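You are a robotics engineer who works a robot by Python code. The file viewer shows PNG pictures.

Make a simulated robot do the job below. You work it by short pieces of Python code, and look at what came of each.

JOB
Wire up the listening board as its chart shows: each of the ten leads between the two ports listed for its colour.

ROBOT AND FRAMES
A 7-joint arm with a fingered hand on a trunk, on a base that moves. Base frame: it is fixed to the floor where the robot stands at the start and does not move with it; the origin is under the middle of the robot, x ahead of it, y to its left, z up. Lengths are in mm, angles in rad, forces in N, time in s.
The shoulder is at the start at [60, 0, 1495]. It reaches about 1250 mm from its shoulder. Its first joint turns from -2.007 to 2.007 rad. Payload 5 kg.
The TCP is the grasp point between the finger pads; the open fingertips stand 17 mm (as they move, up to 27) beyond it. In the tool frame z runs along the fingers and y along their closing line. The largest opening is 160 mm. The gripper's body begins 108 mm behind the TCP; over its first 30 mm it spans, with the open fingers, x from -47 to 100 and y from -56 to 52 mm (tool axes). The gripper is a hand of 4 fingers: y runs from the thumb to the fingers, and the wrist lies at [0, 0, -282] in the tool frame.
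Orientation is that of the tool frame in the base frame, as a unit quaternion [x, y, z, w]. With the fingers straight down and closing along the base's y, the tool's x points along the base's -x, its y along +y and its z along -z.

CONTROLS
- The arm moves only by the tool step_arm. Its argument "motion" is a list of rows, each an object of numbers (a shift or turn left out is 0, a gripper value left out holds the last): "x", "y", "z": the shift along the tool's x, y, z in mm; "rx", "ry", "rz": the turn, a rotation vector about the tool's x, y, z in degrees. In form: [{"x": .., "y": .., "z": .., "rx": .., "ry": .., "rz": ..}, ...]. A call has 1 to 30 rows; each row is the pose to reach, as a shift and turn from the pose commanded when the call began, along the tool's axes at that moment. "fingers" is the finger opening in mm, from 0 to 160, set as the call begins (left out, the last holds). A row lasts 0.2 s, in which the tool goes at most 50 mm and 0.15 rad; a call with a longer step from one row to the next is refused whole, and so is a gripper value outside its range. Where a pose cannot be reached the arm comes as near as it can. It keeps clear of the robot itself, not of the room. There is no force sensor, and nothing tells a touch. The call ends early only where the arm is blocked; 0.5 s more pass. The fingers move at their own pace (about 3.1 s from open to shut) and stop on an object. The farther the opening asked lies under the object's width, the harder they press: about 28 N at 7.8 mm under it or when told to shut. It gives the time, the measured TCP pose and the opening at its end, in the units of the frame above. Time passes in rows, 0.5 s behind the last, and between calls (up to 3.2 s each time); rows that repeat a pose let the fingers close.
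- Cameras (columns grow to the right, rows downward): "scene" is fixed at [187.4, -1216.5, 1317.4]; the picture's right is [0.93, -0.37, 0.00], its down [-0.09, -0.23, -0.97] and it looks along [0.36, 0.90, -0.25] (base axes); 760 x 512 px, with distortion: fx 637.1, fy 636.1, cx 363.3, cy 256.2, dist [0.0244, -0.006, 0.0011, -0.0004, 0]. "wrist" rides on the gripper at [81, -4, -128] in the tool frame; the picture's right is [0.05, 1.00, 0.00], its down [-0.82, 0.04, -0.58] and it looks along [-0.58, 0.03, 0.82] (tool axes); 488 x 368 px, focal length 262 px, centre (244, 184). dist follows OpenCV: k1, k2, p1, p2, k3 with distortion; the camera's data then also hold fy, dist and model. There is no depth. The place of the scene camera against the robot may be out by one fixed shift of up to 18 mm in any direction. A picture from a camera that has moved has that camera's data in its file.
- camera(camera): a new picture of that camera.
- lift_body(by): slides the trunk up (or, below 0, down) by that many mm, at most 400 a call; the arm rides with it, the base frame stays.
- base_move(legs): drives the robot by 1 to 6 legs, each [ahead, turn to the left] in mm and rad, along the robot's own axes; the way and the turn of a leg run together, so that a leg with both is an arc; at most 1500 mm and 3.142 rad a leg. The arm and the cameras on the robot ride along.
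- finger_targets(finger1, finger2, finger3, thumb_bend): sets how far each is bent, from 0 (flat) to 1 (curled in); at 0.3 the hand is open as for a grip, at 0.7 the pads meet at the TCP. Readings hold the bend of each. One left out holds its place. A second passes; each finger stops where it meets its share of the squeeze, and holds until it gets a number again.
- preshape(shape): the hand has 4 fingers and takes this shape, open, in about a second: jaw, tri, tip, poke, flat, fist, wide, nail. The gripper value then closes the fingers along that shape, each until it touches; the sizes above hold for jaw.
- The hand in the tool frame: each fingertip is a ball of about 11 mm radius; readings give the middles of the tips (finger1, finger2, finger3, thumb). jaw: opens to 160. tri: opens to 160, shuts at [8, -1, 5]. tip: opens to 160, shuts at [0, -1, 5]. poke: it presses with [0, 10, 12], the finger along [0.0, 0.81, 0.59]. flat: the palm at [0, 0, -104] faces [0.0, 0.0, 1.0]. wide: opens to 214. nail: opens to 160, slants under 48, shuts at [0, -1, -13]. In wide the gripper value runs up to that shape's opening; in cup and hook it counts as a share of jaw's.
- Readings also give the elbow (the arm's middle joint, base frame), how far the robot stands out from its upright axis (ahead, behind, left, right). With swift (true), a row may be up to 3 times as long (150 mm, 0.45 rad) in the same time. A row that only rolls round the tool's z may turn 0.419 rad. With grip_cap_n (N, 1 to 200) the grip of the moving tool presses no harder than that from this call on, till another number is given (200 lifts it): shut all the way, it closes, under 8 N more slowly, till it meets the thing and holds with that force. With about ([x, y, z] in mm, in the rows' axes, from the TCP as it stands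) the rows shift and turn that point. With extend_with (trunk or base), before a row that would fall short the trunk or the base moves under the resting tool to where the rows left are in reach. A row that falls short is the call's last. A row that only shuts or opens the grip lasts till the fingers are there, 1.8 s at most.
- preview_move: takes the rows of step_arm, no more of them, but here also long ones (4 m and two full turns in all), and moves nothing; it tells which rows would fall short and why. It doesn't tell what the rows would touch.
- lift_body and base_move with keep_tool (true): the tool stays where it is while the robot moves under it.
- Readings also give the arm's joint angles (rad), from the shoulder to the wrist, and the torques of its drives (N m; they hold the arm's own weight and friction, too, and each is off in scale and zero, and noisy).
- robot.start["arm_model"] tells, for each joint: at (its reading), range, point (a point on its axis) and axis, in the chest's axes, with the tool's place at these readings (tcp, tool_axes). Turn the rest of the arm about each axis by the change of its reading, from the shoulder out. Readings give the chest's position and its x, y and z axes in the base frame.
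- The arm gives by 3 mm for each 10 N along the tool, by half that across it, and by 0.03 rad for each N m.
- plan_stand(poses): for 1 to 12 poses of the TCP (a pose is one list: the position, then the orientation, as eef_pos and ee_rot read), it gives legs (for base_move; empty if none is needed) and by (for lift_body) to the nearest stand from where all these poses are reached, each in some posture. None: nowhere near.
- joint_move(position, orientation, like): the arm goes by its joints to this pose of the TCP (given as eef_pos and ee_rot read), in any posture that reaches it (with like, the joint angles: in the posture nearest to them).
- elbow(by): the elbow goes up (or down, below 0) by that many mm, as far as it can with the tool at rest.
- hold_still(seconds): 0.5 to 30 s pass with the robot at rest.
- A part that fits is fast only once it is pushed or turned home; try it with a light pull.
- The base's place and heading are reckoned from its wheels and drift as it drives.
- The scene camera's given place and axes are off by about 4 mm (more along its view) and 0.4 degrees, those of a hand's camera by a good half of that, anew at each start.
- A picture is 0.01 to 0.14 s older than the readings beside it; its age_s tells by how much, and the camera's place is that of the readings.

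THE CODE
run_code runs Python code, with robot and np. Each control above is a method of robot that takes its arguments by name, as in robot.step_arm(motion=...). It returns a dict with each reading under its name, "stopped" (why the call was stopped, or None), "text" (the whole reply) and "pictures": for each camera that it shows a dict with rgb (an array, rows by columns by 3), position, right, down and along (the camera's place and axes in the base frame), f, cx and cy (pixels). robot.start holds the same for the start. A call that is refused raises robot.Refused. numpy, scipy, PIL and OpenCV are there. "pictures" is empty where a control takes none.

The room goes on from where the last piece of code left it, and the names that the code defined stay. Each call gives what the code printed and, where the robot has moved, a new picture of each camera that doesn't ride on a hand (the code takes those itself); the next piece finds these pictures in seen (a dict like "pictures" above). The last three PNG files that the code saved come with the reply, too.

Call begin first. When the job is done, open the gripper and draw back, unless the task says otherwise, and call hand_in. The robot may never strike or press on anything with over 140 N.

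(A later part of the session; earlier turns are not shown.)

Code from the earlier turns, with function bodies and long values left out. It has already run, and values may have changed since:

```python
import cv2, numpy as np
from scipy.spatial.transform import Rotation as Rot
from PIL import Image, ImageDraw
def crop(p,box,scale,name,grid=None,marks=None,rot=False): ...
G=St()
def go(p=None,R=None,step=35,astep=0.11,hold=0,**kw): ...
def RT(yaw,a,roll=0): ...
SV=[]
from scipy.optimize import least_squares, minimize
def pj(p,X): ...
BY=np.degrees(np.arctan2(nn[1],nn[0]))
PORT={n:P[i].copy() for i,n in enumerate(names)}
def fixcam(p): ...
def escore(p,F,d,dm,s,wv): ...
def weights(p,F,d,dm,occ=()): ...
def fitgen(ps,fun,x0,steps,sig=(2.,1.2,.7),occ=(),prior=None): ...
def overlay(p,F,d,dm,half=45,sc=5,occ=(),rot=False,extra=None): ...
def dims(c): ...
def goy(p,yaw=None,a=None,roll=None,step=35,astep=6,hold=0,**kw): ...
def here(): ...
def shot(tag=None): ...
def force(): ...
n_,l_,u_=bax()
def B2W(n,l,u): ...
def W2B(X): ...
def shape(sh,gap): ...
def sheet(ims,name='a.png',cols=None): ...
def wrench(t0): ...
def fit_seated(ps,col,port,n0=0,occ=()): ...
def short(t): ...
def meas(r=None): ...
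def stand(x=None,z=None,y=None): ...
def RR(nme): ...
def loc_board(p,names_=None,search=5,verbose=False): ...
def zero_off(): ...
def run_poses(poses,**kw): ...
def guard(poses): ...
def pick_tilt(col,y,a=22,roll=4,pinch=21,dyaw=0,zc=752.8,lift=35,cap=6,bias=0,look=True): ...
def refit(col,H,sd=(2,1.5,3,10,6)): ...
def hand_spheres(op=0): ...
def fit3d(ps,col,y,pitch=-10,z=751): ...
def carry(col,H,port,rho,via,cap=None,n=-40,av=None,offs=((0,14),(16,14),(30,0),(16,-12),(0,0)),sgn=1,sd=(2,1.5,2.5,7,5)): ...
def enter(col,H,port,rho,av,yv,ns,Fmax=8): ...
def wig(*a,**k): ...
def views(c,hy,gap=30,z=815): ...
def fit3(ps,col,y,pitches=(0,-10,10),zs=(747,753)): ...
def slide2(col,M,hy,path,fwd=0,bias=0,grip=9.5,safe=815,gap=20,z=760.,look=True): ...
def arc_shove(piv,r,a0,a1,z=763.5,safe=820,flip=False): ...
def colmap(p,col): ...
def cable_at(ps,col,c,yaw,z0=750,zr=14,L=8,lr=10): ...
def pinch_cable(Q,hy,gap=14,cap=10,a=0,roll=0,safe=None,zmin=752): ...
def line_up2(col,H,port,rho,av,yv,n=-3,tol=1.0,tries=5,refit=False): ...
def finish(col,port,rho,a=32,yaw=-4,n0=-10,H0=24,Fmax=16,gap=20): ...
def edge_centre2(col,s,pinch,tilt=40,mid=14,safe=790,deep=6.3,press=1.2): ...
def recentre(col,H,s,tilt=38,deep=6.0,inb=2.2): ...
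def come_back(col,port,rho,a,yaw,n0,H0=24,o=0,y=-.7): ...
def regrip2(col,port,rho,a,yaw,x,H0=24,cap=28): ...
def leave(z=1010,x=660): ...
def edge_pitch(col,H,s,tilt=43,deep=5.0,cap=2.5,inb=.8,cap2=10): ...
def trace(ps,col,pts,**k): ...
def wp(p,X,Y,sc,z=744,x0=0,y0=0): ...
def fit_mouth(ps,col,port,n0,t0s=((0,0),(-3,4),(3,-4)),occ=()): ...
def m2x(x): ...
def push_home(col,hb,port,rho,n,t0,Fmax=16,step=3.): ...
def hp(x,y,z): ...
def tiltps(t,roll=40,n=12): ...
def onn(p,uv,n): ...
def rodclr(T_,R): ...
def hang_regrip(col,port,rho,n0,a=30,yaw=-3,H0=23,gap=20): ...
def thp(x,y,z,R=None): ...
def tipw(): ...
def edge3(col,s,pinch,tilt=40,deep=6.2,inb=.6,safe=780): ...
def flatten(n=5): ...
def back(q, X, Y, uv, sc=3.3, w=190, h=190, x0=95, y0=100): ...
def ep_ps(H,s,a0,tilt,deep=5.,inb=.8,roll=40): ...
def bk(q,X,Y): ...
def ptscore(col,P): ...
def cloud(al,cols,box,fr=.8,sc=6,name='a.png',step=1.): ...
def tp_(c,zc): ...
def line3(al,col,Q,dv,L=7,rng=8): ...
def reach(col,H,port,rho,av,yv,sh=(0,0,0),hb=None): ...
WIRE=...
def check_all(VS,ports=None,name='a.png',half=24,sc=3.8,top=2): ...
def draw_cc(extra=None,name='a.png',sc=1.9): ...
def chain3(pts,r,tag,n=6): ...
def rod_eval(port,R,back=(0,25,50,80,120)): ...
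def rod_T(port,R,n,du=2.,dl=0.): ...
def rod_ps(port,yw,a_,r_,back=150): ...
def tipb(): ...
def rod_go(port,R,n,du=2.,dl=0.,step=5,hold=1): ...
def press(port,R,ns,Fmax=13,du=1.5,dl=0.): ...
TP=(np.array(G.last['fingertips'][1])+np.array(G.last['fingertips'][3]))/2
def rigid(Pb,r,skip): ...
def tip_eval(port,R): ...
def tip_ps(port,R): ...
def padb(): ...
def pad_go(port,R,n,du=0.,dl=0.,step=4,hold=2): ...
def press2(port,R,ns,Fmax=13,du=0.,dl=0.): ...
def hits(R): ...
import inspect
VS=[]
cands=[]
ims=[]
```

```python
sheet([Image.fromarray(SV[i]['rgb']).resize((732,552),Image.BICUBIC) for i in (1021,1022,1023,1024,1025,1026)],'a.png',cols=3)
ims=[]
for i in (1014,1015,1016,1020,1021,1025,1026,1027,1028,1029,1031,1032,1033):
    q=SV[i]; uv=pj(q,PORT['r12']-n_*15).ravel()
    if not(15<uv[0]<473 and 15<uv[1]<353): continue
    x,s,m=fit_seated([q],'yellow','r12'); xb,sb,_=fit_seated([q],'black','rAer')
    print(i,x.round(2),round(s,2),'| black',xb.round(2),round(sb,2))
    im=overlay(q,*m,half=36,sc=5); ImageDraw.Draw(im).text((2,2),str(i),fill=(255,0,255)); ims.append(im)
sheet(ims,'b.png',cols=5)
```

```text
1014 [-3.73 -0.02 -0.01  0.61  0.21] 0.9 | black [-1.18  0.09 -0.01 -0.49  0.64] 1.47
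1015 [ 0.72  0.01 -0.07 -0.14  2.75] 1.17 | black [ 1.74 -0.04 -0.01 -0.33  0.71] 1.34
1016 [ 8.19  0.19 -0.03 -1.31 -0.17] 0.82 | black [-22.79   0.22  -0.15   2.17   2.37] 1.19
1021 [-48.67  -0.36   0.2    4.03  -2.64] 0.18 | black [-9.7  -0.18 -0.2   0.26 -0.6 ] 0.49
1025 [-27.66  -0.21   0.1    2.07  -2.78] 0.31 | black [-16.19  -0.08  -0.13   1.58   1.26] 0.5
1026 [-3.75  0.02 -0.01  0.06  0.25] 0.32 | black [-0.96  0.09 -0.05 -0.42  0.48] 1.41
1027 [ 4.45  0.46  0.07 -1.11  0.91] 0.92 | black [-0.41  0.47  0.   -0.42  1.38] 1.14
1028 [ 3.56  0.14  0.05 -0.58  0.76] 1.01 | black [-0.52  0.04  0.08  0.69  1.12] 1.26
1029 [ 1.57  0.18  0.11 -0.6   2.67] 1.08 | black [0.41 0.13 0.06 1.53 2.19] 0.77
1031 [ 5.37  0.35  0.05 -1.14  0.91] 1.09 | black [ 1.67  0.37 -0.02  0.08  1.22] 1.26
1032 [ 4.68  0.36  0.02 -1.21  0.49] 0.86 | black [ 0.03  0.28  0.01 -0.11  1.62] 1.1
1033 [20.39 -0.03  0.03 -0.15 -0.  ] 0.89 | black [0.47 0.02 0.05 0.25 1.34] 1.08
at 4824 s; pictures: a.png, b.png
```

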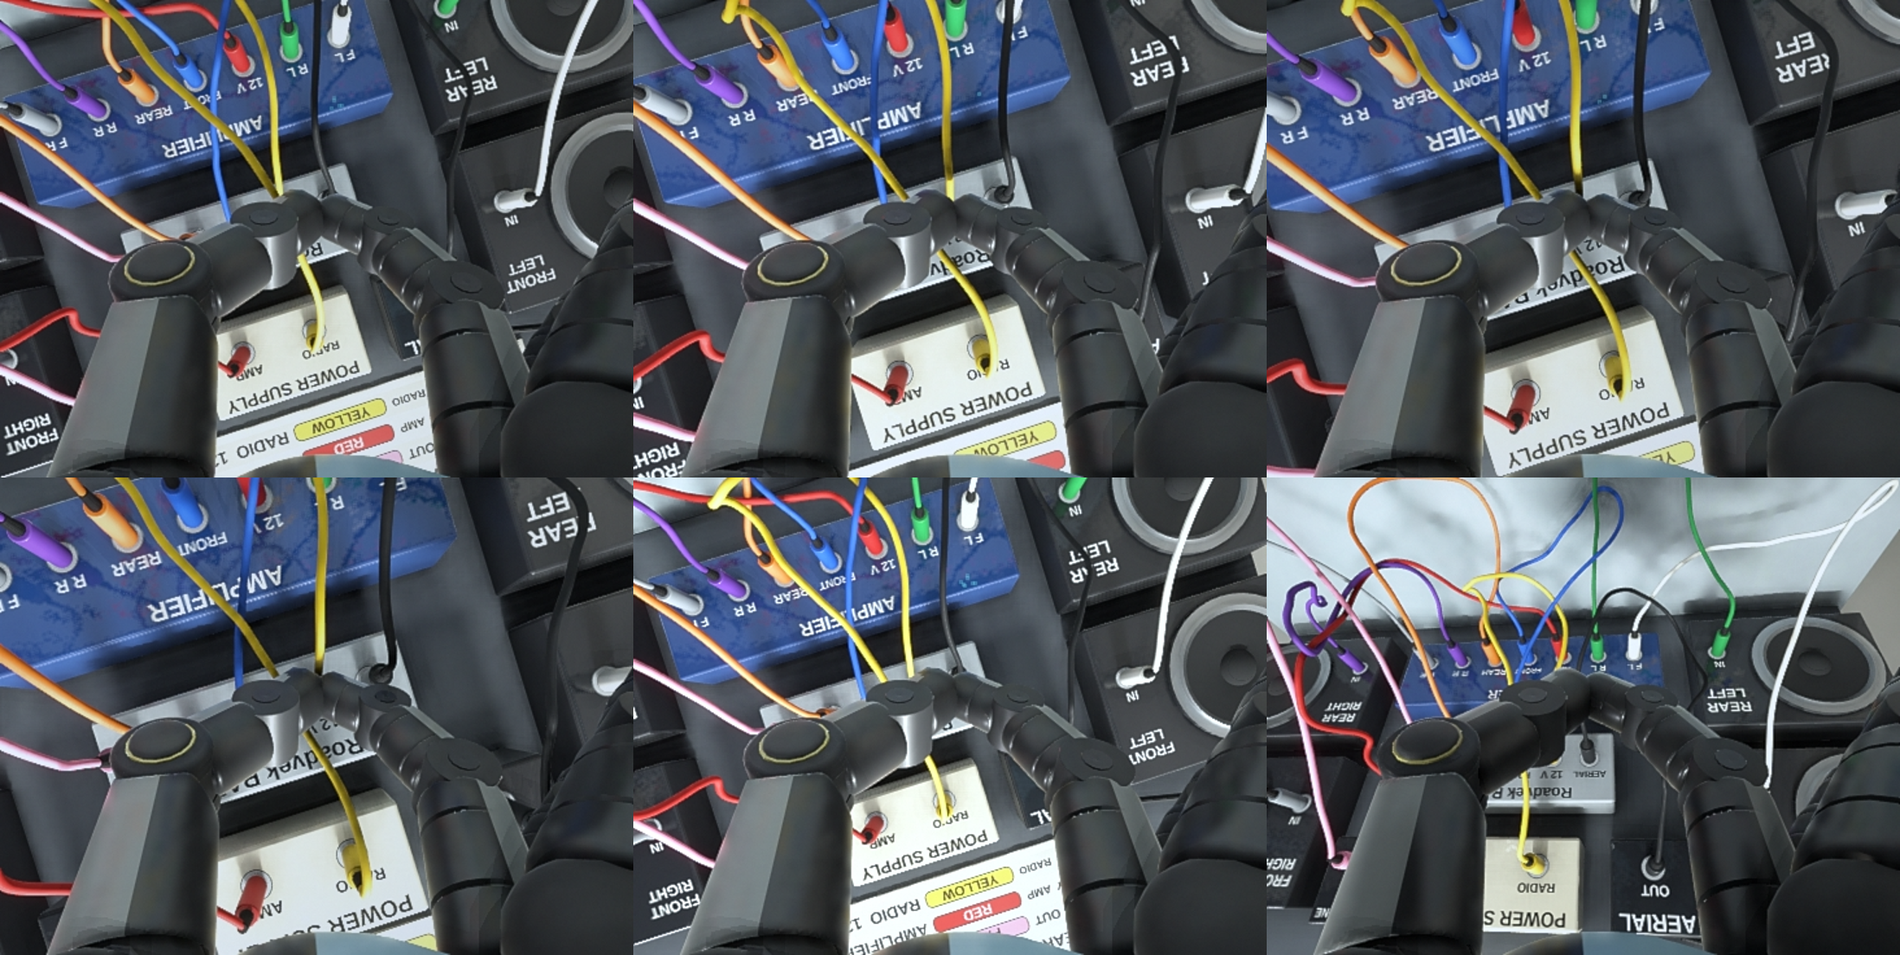

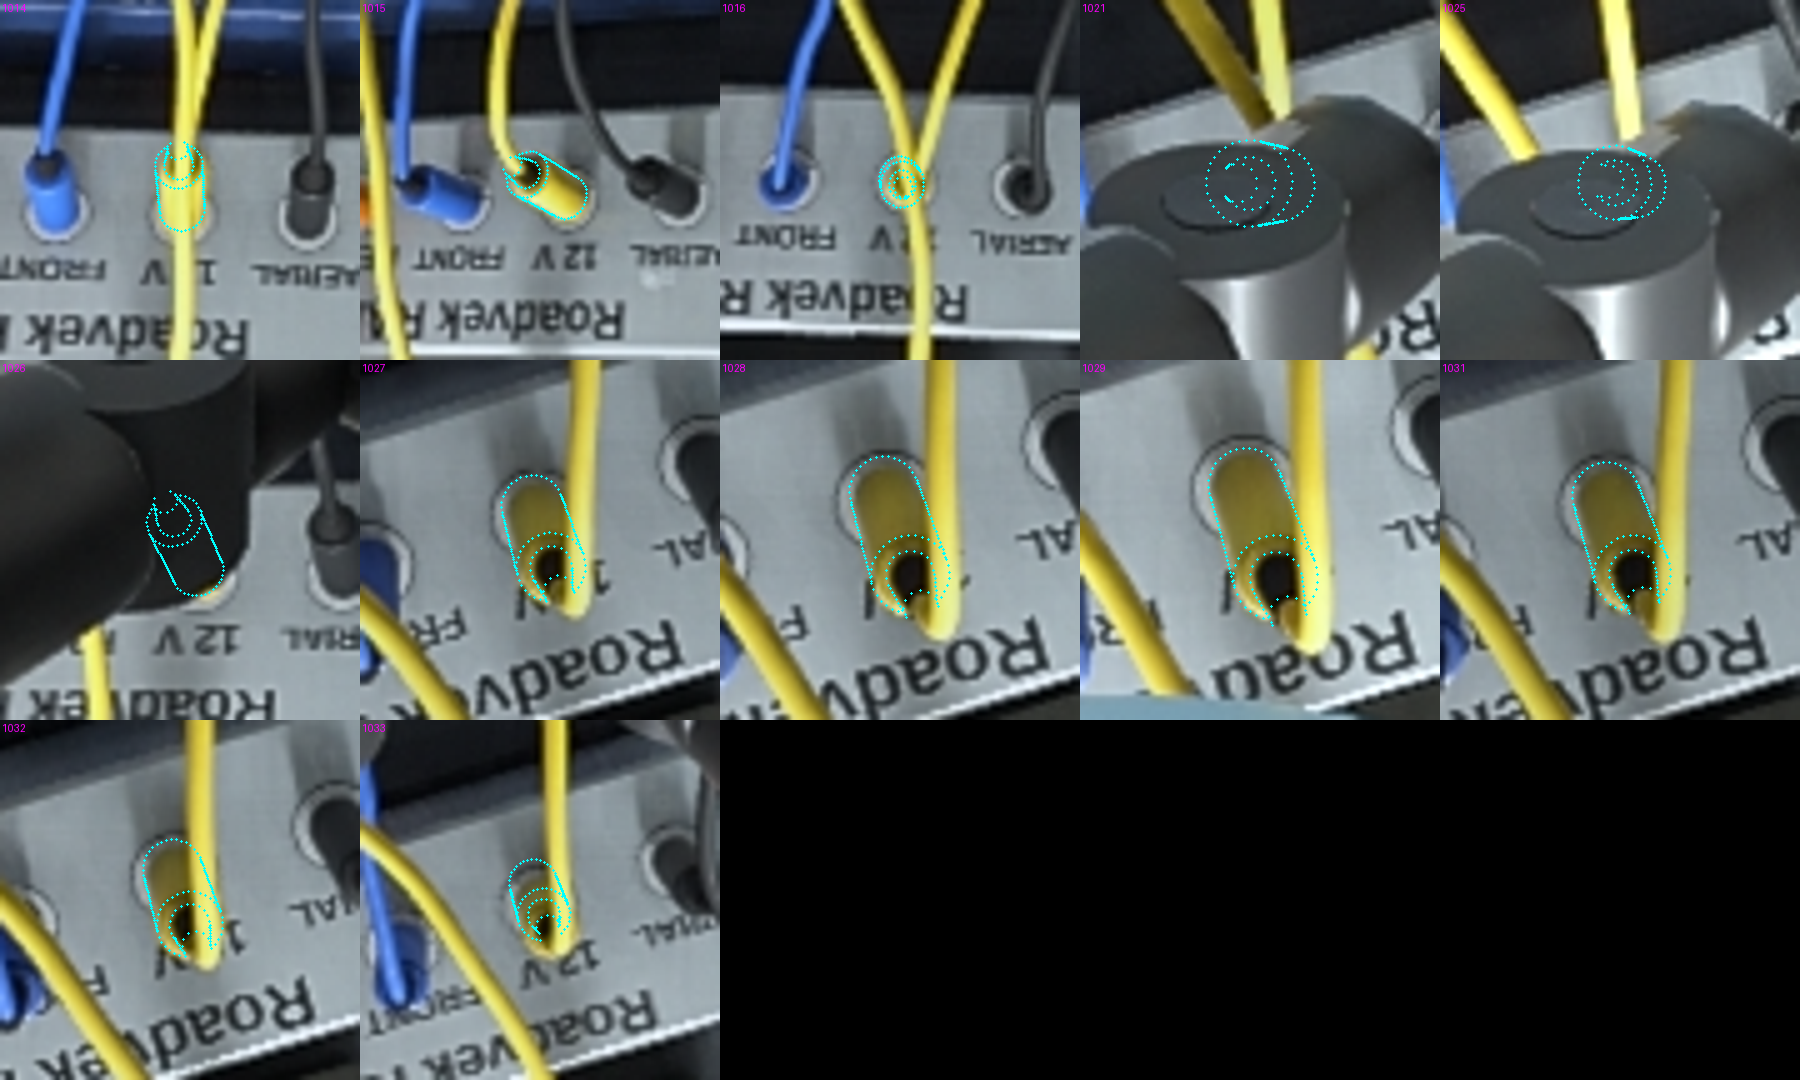

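```python
for i in (1014,1015,1016,1017,1026): print(i,SV[i]['cmd'][0].round(), SV[i]['cmd'][1].apply([0,0,1]).round(2), SV[i]['tips'])
r=goy(here()-n_*110+[0,0,30],-173.5,-40,0,step=20); print(here(),r.get('stopped'))
r=goy([680,-60,1130],-173.5,-25,0,step=25); print(here(),r.get('stopped'))
r=goy([660,-60,1130],-90,15,0,step=25); print(here(),r.get('stopped'))
```

```text
1014 [ 645.   28. 1012.] [ 0.26  0.03 -0.97] [[30.3, 119.2, -11.8], [-0.4, 117.9, -10.4], [-30.4, 119.6, -11.8], [0.6, -120.5, -16.4]]
1015 [623. 137. 952.] [ 0.41 -0.1  -0.91] [[30.3, 119.2, -11.8], [-0.4, 117.9, -10.4], [-30.4, 119.6, -11.8], [0.6, -120.5, -16.4]]
1016 [617.   5. 892.] [ 0.61  0.07 -0.79] [[30.3, 119.2, -11.8], [-0.4, 117.9, -10.4], [-30.4, 119.6, -11.8], [0.6, -120.5, -16.4]]
1017 [629. -95. 973.] [ 0.39  0.15 -0.91] [[30.3, 119.2, -11.8], [-0.4, 117.9, -10.4], [-30.4, 119.6, -11.8], [0.6, -120.5, -16.4]]
1026 [ 727.   65. 1013.] [ 0.42 -0.01 -0.91] [[30.1, 125.8, -15.9], [0.3, 4.1, 5.1], [-30.7, 126.0, -16.4], [0.2, -9.2, 2.7]]
[ 691.89  159.47 1127.37] None
[ 679.95  -59.2  1130.9 ] None
[ 660.1   -60.1  1129.75] None
at 4832 s; pictures: scene
```

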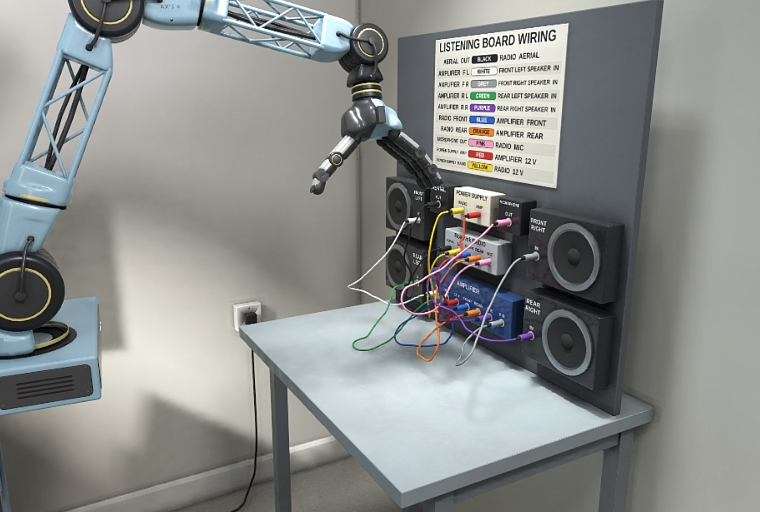

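```python
r=goy([620,30,1060],BY,15,0,step=25); print(here(),r.get('stopped'))
shape('tip',30); go(fingers=0,grip_cap_n=28,hold=4); flatten(); print(G.last['fingertips'],G.last['bend'])
stand(z=720); print(G.last['chest position'],here())
FV=[]
r=goy(B2W(-250,58,185),BY,30,0,step=20,hold=2); FV.append(shot())
r=goy(B2W(-200,58,160),BY,50,10,step=20,hold=2); FV.append(shot())
for q in FV: loc_board(q,verbose=True)
sheet([Image.fromarray(q['rgb']).resize((976,736),Image.BICUBIC) for q in FV],'a.png',cols=2)
```

```text
[ 620.2    28.65 1059.6 ] None
[[30.2, 124.7, -15.0], [0.7, 7.9, 6.8], [-30.3, 120.3, -11.6], [-0.7, -7.7, 3.3]] [0.0, 0.71, 0.03, 0.7]
trunk kept to [ 0.8 -1.5  0.5] [-0.13  0.03 -0.23] [-47.4, 2.1, 0.006] 721.7 None
[-45.6, 0.4, 721.7] [ 621.    27.1 1060.1]
loc: nothing
loc: nothing
at 4855 s; pictures: scene, a.png
```

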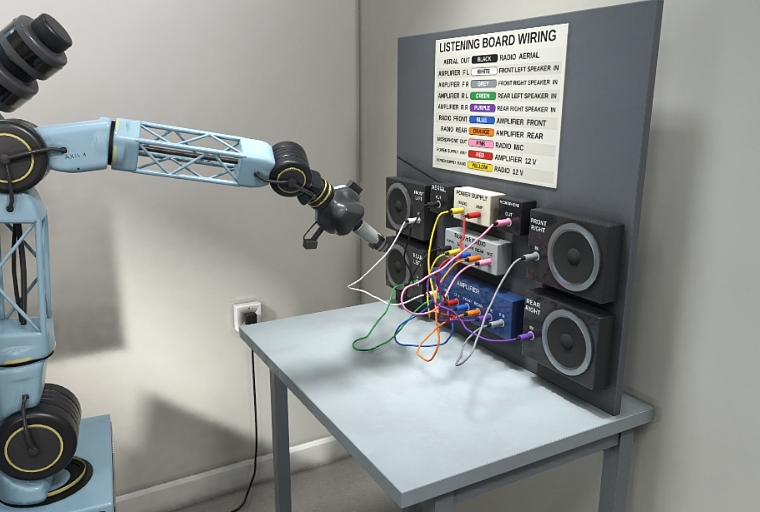

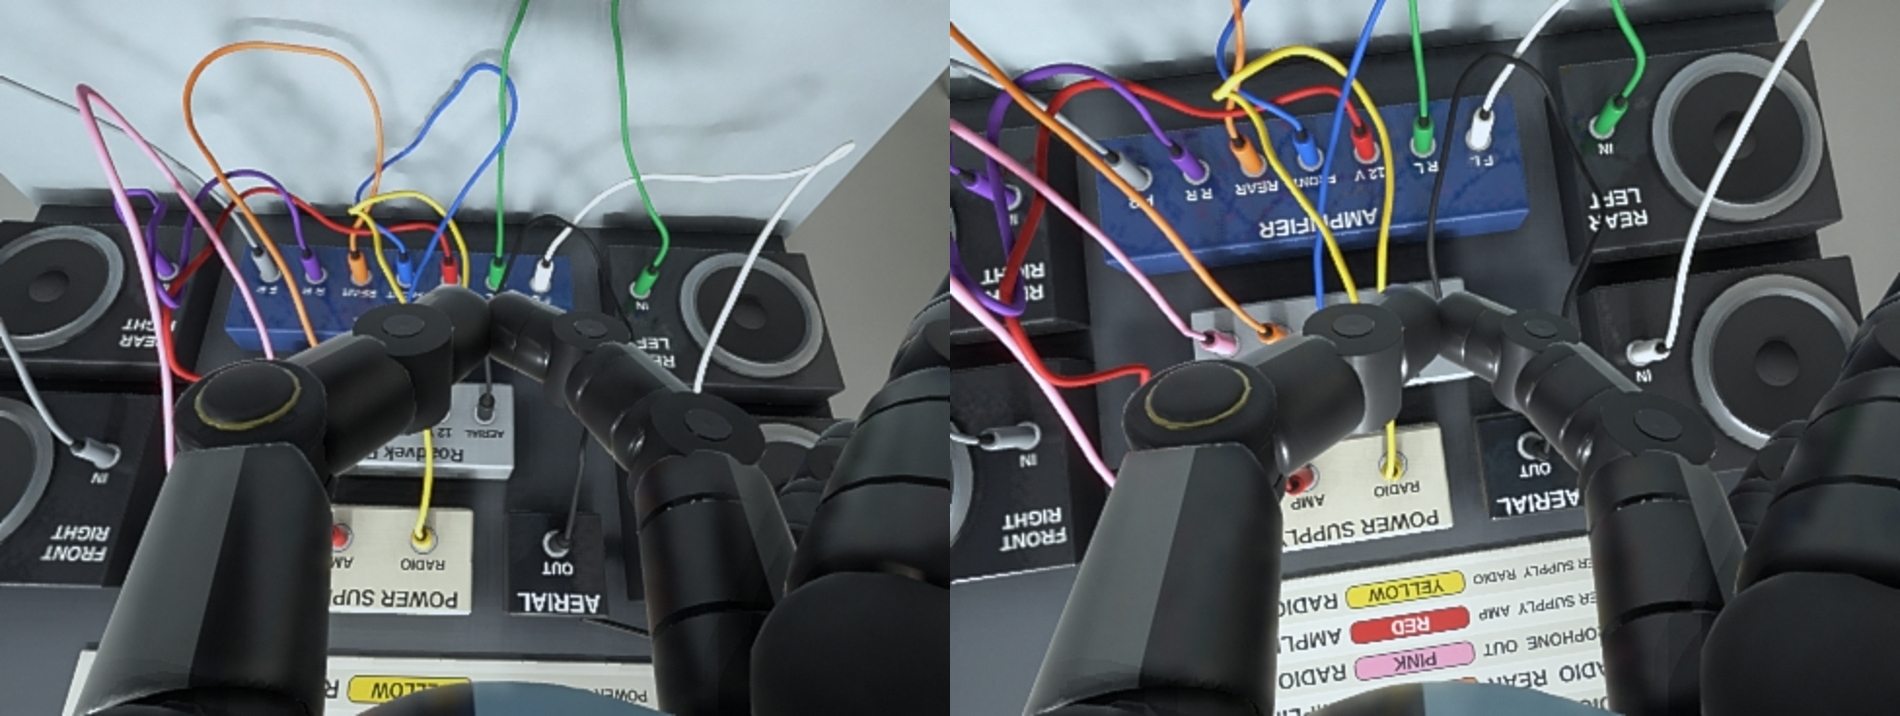

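```python
r=goy(B2W(-137,59,145),BY,55,20,step=15,hold=2); FV.append(shot())
r=goy(B2W(-135,55,190),BY,60,10,step=15,hold=2); FV.append(shot())
for q in FV[-2:]: loc_board(q,verbose=True)
sheet([Image.fromarray(q['rgb']).resize((976,736),Image.BICUBIC) for q in FV[-2:]],'a.png',cols=2)
```

```text
loc {'a12': 35, 'aF': 17, 'aRL': 34, 'aer': 17, 'psA': 24, 'psR': 20, 'sFL': 38} [0.37 0.34 0.57] [-0.03 -0.   -0.11] mad 0.09
loc {'r12': 32, 'rAer': 34, 'rF': 30, 'rMic': 34, 'rR': 29, 'sFL': 38} [-0.25 -0.66  0.87] [-0.05 -0.02 -0.03] mad 0.11
at 4858 s; pictures: scene, a.png
```

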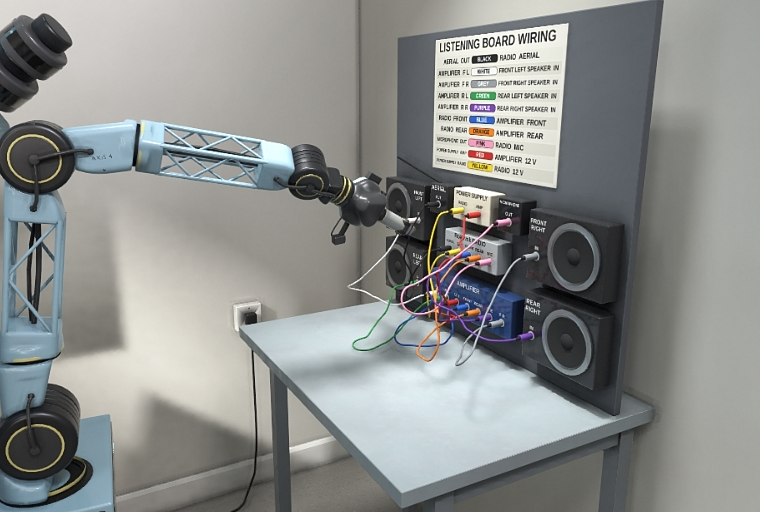

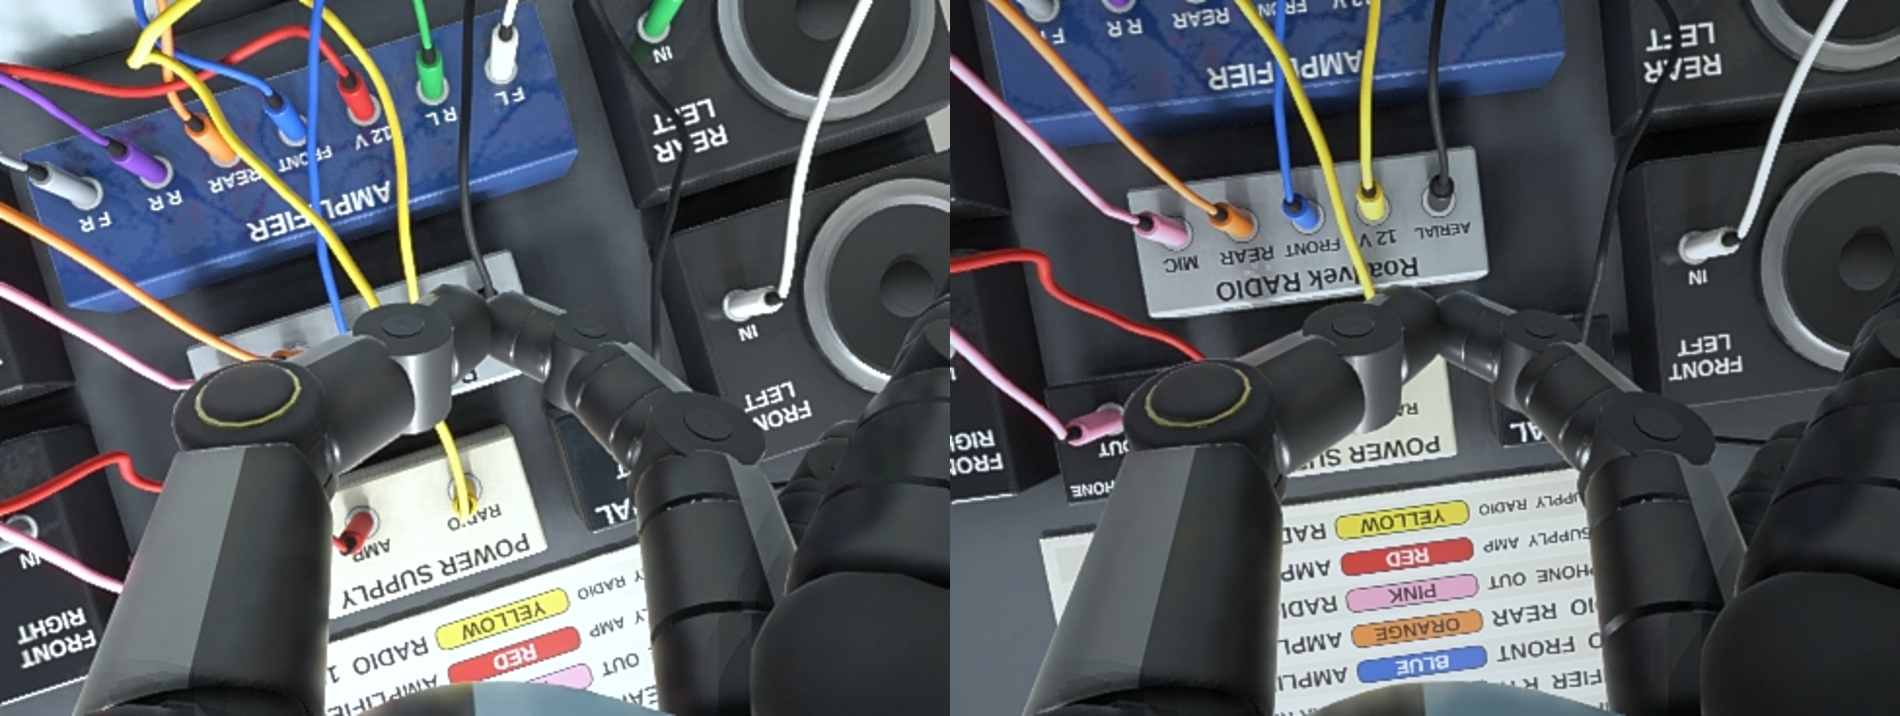

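```python
COL={p:c for c,pp in WIRE.items() for p in pp}
def inview(q,port,m=15):
    uv=pj(q,PORT[port]-n_*20).ravel()
    if not(m<uv[0]<488-m and m<uv[1]<368-m): return False
    if q['tips'][1][1]<40:
        return uv[1]<138 or (250<uv[0]<400 and uv[1]<150 and False)
    return 40<uv[0]<448 and uv[1]<260
def loc_plugs(q,skip=('r12','a12')):
    ports=[p for p in PORT if p not in skip and inview(q,p)]
    pm,Rm=q['meas']; ms=[(PORT[p],n_,dict(dims(COL[p]),Lp=2,rp=.5)) for p in ports]
    W=[weights(q,*m) for m in ms]; y=np.zeros(6)
    for s in (1.,.7):
        def f(y):
            q['meas']=(pm+y[:3],Rot.from_rotvec(y[3:]*.003)*Rm); fixcam(q)
            return -sum(escore(q,*m,s,w) for m,w in zip(ms,W))+(y[:3]**2).sum()+(y[3:]**2).sum()*2
        y=minimize(f,y,method='Nelder-Mead',options=dict(initial_simplex=y+np.vstack([np.zeros(6),np.eye(6)*.6]),xatol=.03,fatol=.02,maxfev=500,adaptive=True)).x
    f(y); return y.round(2),len(ports)
def fit_s2(qs,port,n0=0):
    dm=dims(COL[port])
    def fun(x):
        d=n_+l_*np.radians(x[3])+u_*np.radians(x[4]); d/=np.linalg.norm(d); return PORT[port]+n_*x[0]+l_*x[1]+u_*x[2],d,dict(dm,Lp=2,rp=.5)
    x,s=fitgen(qs,fun,[n0,0,0,0,0],[1,.2,.2,1,1],sig=(1.5,1,.7),prior=lambda x:(x[1]/.3)**2+(x[2]/.3)**2+(x[3]/4)**2+(x[4]/4)**2); return x,s,fun(x)
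import time; t_=time.time()
for q in VS[1:4]+FV[1:]: print(loc_plugs(q),round(time.time()-t_))
for port in ('aFL','aRL','a12','aF','aR','aRR','rAer','r12','rF','rR','rMic'):
    qs=[q for q in VS[1:4]+FV[1:] if inview(q,port)]; x,s,m=fit_s2(qs,port); print(port,len(qs),x.round(2),round(s,2))
```

```text
(array([ 0.11,  0.46, -0.23, -0.55, -0.75, -0.26]), 16) 4
(array([ 0.38,  0.32, -1.08, -0.24, -2.42, -0.39]), 16) 10
(array([ 0.43,  0.2 , -0.32, -0.43, -0.55, -0.2 ]), 16) 15
(array([ 1.48, -0.23, -1.39,  0.68,  0.75, -0.04]), 8) 19
(array([ 0.73,  0.11,  0.18,  0.06,  0.22, -0.35]), 6) 25
(array([ 0.53, -0.02,  0.19, -0.07,  0.11,  0.26]), 5) 30
aFL 5 [ 0.27  0.12  0.4  -0.37  1.75] 1.4
aRL 5 [ 0.65 -0.03  0.    0.19  1.17] 1.17
a12 5 [-0.34 -0.26 -0.12  2.86 -1.37] 1.23
aF 5 [-0.64 -0.03 -0.11 -0.33 -0.11] 1.09
aR 5 [-0.63  0.01  0.   -0.25  0.41] 1.2
aRR 5 [ 0.12 -0.12  0.1  -0.16  0.21] 1.09
rAer 4 [ 0.34  0.07 -0.29  0.02 -0.36] 1.24
r12 4 [-0.52 -0.04 -0.02 -1.65  4.49] 1.34
rF 4 [0.11 0.16 0.03 0.06 0.45] 1.1
rR 4 [ 0.08  0.05  0.08 -0.07  0.41] 1.15
rMic 4 [-0.15  0.05  0.18  0.32  0.6 ] 1.24
at 4858 s; pictures: none, as the robot has not moved
```

```python
t=np.array(G.last['fingertips']); TP=(t[1]+t[3])/2; print(TP,t)
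R=RT(BY,55,20); G.margin=-99
goy(B2W(-130,56,141),BY,55,20,step=12,hold=2); q=shot(); pm,Rm,k,_=loc_board(q,verbose=True); G.off=pm-G.p; print('off',G.off, 'meas',meas()[0]-G.p)
print(pad_go('r12',R,-88,8,2,step=8)); q1=shot(); loc_board(q1,verbose=True)
print(pad_go('r12',R,-68,-1,1,step=5)); q2=shot(); pm,Rm,k,_=loc_board(q2,verbose=True); print(W2B(pm+Rm.apply(TP))-W2B(PORT['r12']), G.last['fingertips'])
sheet([Image.fromarray(q['rgb']).resize((976,736),Image.BICUBIC) for q in (q1,q2)],'a.png',cols=2)
```

```text
[0.   0.1  5.05] [[ 29.8 125.6 -15.1]
 [  0.7   7.9   6.8]
 [-30.3 120.3 -11.6]
 [ -0.7  -7.7   3.3]]
loc {'a12': 33, 'aF': 17, 'aFL': 38, 'aR': 21, 'aRL': 34, 'psA': 22, 'psR': 18, 'sFL': 39} [ 0.14 -1.66 -0.24] [-0.05 -0.   -0.01] mad 0.08
off [ 2.81 -1.71 -1.88] meas [ 2.68 -0.04 -1.65]
[-88.13   2.49   8.4 ]
loc {'a12': 33, 'aF': 30, 'aFL': 29, 'aFR': 39, 'aR': 21, 'aRL': 33, 'aRR': 31, 'psA': 27, 'psR': 21, 'rAer': 14, 'sFL': 38} [-0.54 -0.83 -0.29] [-0.04 -0.05 -0.12] mad 0.09
[-67.96   1.11  -1.5 ]
loc {'a12': 35, 'aF': 32, 'aFR': 39, 'aR': 35, 'aRL': 35, 'aRR': 34, 'psA': 26, 'psR': 25, 'sFL': 38} [ 0.52 -0.26  0.02] [-0.03 -0.1  -0.15] mad 0.08
[-67.47   0.79  -1.48] [[29.8, 125.6, -15.1], [0.7, 7.9, 6.8], [-30.3, 120.3, -11.6], [-0.7, -7.7, 3.3]]
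at 4863 s; pictures: scene, a.png
```

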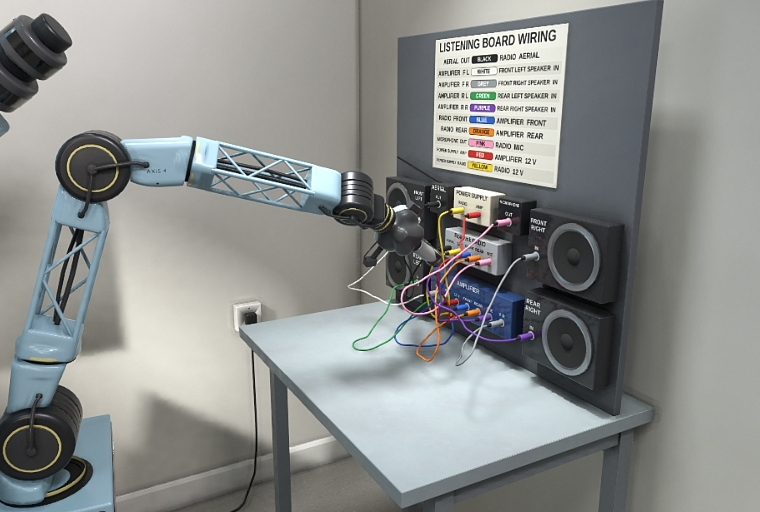

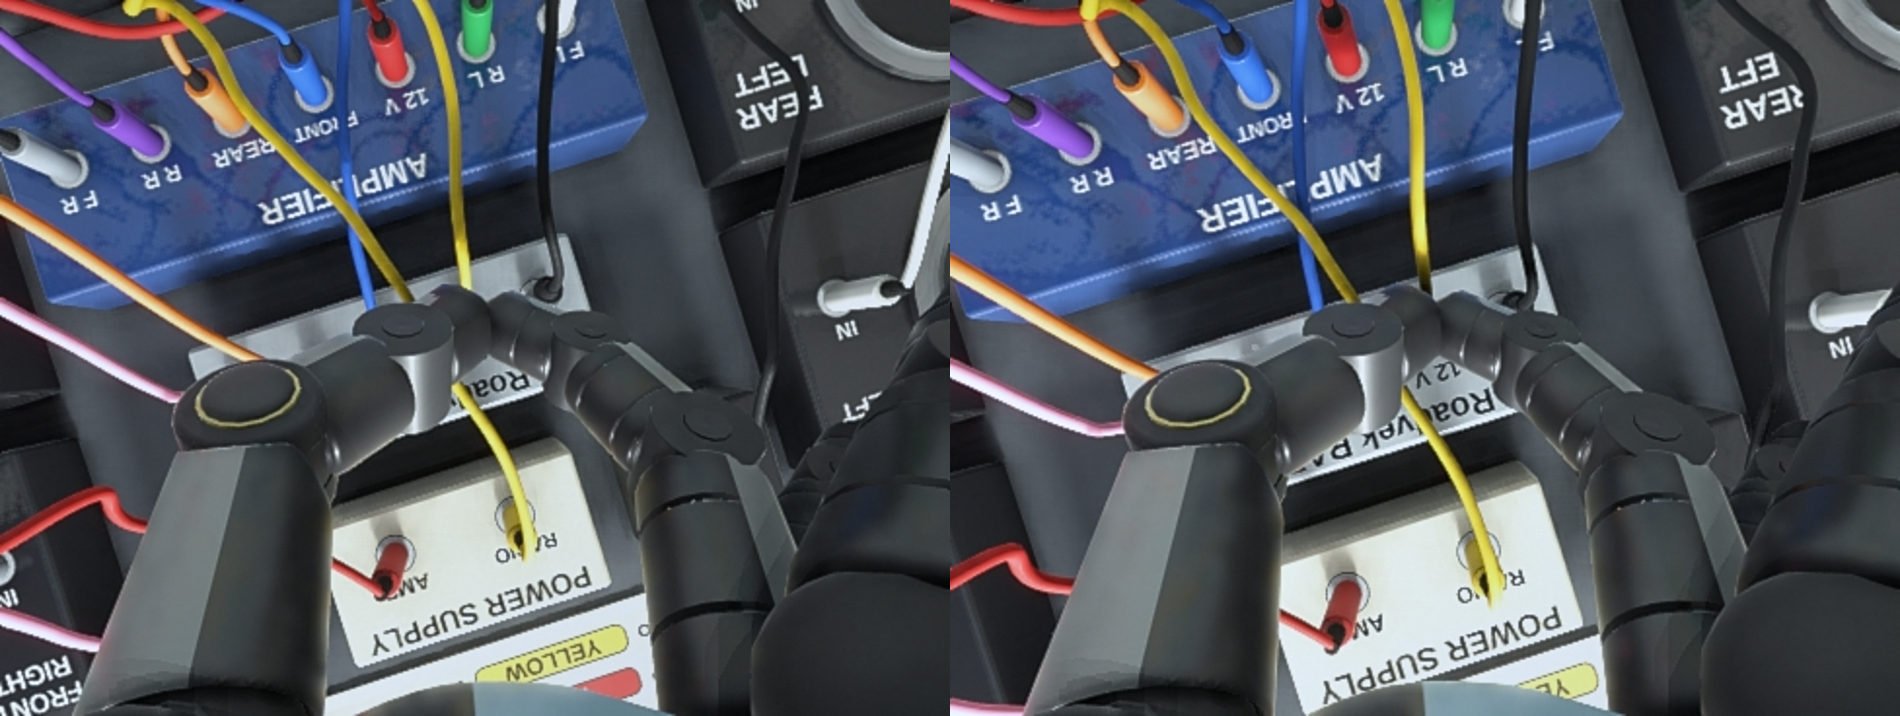

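```python
t0=force()
for n in (-60,-56,-53,-51,-49.5,-48,-46.5):
    tb=pad_go('r12',R,n,-3.5,0,step=3,hold=2); F=wrench(t0); print(n,'pads',tb.round(1),'F',F.round(1),G.last['fingertips'][1],G.last['fingertips'][3])
    if F[0]>6 or np.abs(F[1:]).max()>10: break
q2=shot(); pm,Rm,k,_=loc_board(q2,verbose=True); t=np.array(G.last['fingertips']); print(W2B(pm+Rm.apply((t[1]+t[3])/2))-W2B(PORT['r12']))
Image.fromarray(q2['rgb']).resize((976,736),Image.BICUBIC).save('a.png')
```

```text
-60 pads [-61.   -0.7  -5.1] F [ 0.5 -0.5 -0.5] [0.7, 7.9, 6.8] [-0.7, -7.7, 3.3]
-56 pads [-57.6   0.3  -3.6] F [0.9 0.3 0.8] [0.7, 7.9, 6.8] [-0.7, -7.7, 3.3]
-53 pads [-53.    0.6  -2.9] F [ 2.1 -0.1  0.6] [0.7, 7.9, 6.8] [-0.7, -7.7, 3.3]
-51 pads [-52.4   0.4  -4.7] F [ 3.  -0.3  1.7] [0.7, 7.9, 6.8] [-0.7, -7.7, 3.3]
-49.5 pads [-51.    0.2  -3.7] F [ 2.3 -1.1  1.4] [0.7, 7.9, 6.8] [-0.7, -7.7, 3.3]
-48 pads [-50.1   1.   -3. ] F [ 4.3 -0.4  1.3] [0.7, 7.9, 6.8] [-0.7, -7.7, 3.3]
-46.5 pads [-49.1   1.1  -4.3] F [ 7.2 -0.4  1.8] [0.7, 7.9, 6.8] [-0.7, -7.7, 3.3]
loc {'a12': 35, 'aF': 33, 'aR': 30, 'aRL': 30, 'aRR': 33, 'psA': 27, 'psR': 23, 'r12': 8, 'sFL': 24} [-0.3  -1.61  0.63] [-0.   -0.04  0.06] mad 0.09
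[-49.63  -0.47  -3.67]
at 4868 s; pictures: scene, a.png
```

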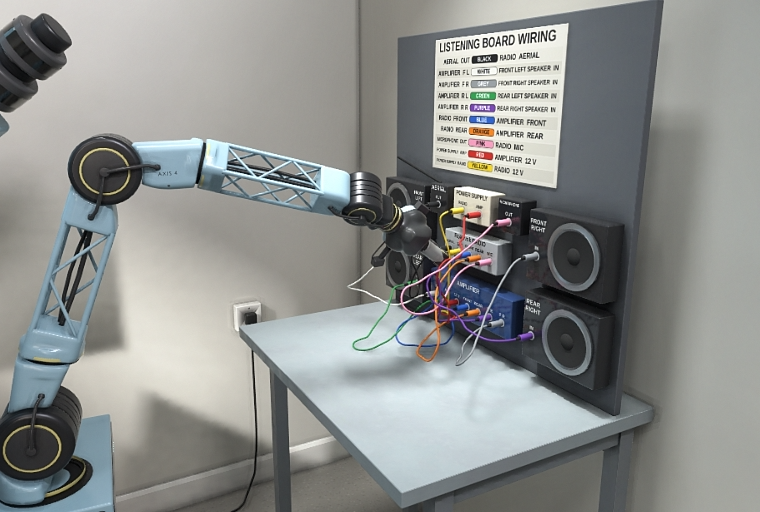

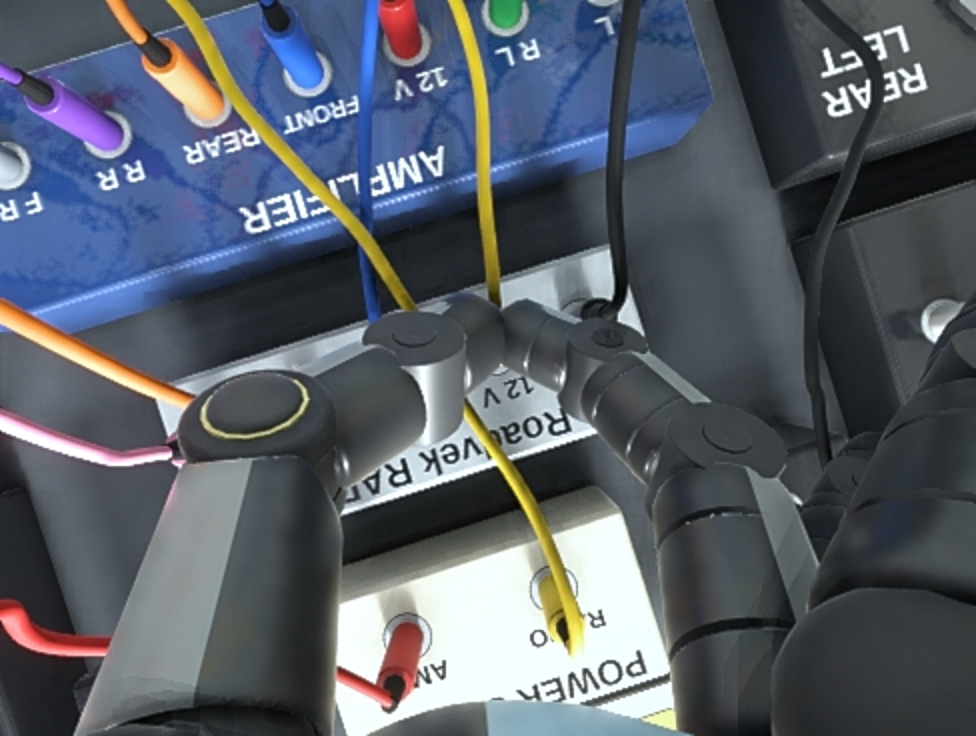

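```python
def vis_pads(port):
    q=shot(); pm,Rm,k,_=loc_board(q); t=np.array(G.last['fingertips']); return (W2B(pm+Rm.apply((t[1]+t[3])/2))-W2B(PORT[port])).round(1)
for n,du,dl in ((-46,-2.3,-.4),(-45.5,-1.1,-.8),(-45,0.,-1.1),(-43.5,0.3,-1.1),(-42,0.3,-1.1)):
    tb=pad_go('r12',R,n,du,dl,step=3,hold=2); F=wrench(t0); print(n,du,'pads',tb.round(1),vis_pads('r12'),'F',F.round(1),G.last['fingertips'][1],G.last['fingertips'][3])
    if F[0]>18 or np.abs(F[1:]).max()>10: break
Image.fromarray(SV[-1]['rgb']).resize((976,736),Image.BICUBIC).save('a.png')
```

```text
-46 -2.3 pads [-49.4   0.   -1.8] [-49.5  -0.4  -2.3] F [ 8.1 -0.7  1.5] [0.7, 7.9, 6.8] [-0.7, -7.7, 3.3]
-45.5 -1.1 pads [-50.   -0.5  -1. ] [-49.9  -1.5  -1. ] F [10.6 -1.3  1. ] [0.0, 7.9, 4.7] [-0.7, -7.7, 3.3]
-45 0.0 pads [-49.4  -0.7   0.2] [-49.6  -1.4  -0.1] F [12.3 -0.8  3.2] [0.0, 7.9, 4.7] [-0.7, -7.7, 3.3]
-43.5 0.3 pads [-49.8  -0.2   1.3] [-49.4  -1.5   0.5] F [12.8 -1.9  5.1] [0.0, 7.9, 4.7] [-0.7, -7.7, 3.3]
-42 0.3 pads [-49.4  -0.2   1.4] [-48.9  -1.4   0.6] F [17.4 -1.6  4.5] [0.0, 7.9, 4.7] [-0.7, -7.7, 3.3]
at 4872 s; pictures: scene, a.png
```

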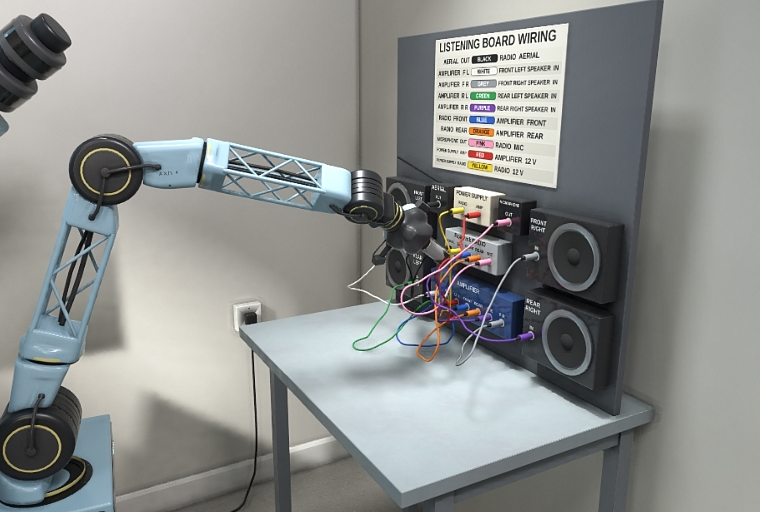

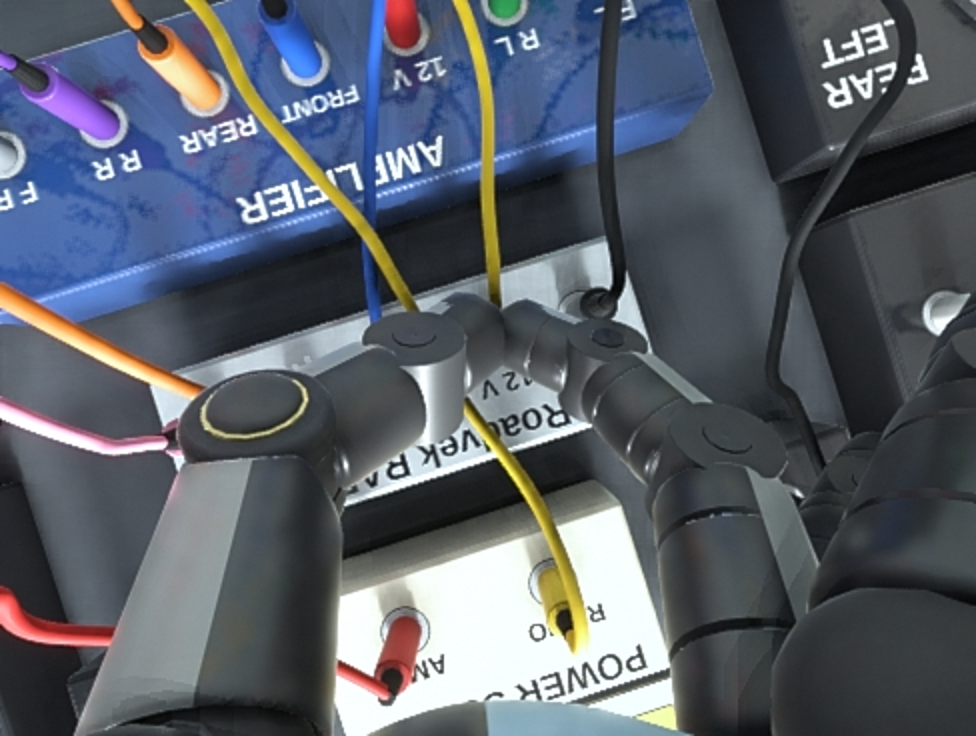

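```python
for n,du in ((-46,0),(-52,0),(-60,0),(-70,1)): pad_go('r12',R,n,du,-1,step=3,hold=1)
pad_go('r12',R,-90,8,2,step=6); print(wrench(t0).round(1))
goy(B2W(-130,56,141),BY,55,20,step=10,hold=1)
YV=[]
goy(B2W(-135,55,190),BY,60,10,step=15,hold=2); YV.append(shot())
goy(B2W(-135,60,260),BY,45,0,step=15,hold=2); YV.append(shot())
for q in YV: loc_board(q,verbose=True); print(loc_plugs(q))
ims=[]
for qs in ([FV[-1]],[YV[0]],YV):
    x,s,m=fit_s2([q for q in qs if inview(q,'r12')],'r12'); print(x.round(2),round(s,2)); ims.append(overlay(qs[-1],*m,half=30,sc=8))
for q in (FV[-1],YV[0],YV[1]):
    uv=pj(q,PORT['r12']-n_*15).ravel(); ims.append(crop(q,(int(uv[0]-48),int(uv[1]-48),int(uv[0]+48),int(uv[1]+48)),5,None))
sheet(ims,'a.png',cols=3)
```

```text
[ 0.7  0.3 -1. ]
loc {'r12': 31, 'rAer': 35, 'rF': 28, 'rMic': 34, 'rR': 29, 'sFL': 38} [ 0.3  -0.86  1.25] [-0.11 -0.04 -0.06] mad 0.12
(array([ 0.49,  0.03,  0.21, -0.  ,  0.3 ,  0.04]), 5)
loc {'psA': 22, 'r12': 24, 'rAer': 33} [-0.43 -0.58  1.91] [-0.1   0.01 -0.02] mad 0.14
(array([ 0.6 , -0.09,  0.35,  0.19,  0.25,  0.05]), 5)
[ 0.27  0.01 -0.06 -1.61  4.87] 1.15
[ 1.76 -0.04 -0.05 -0.5   3.53] 1.22
[ 0.42 -0.03  0.02 -0.5   3.28] 1.25
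at 4882 s; pictures: scene, a.png
```

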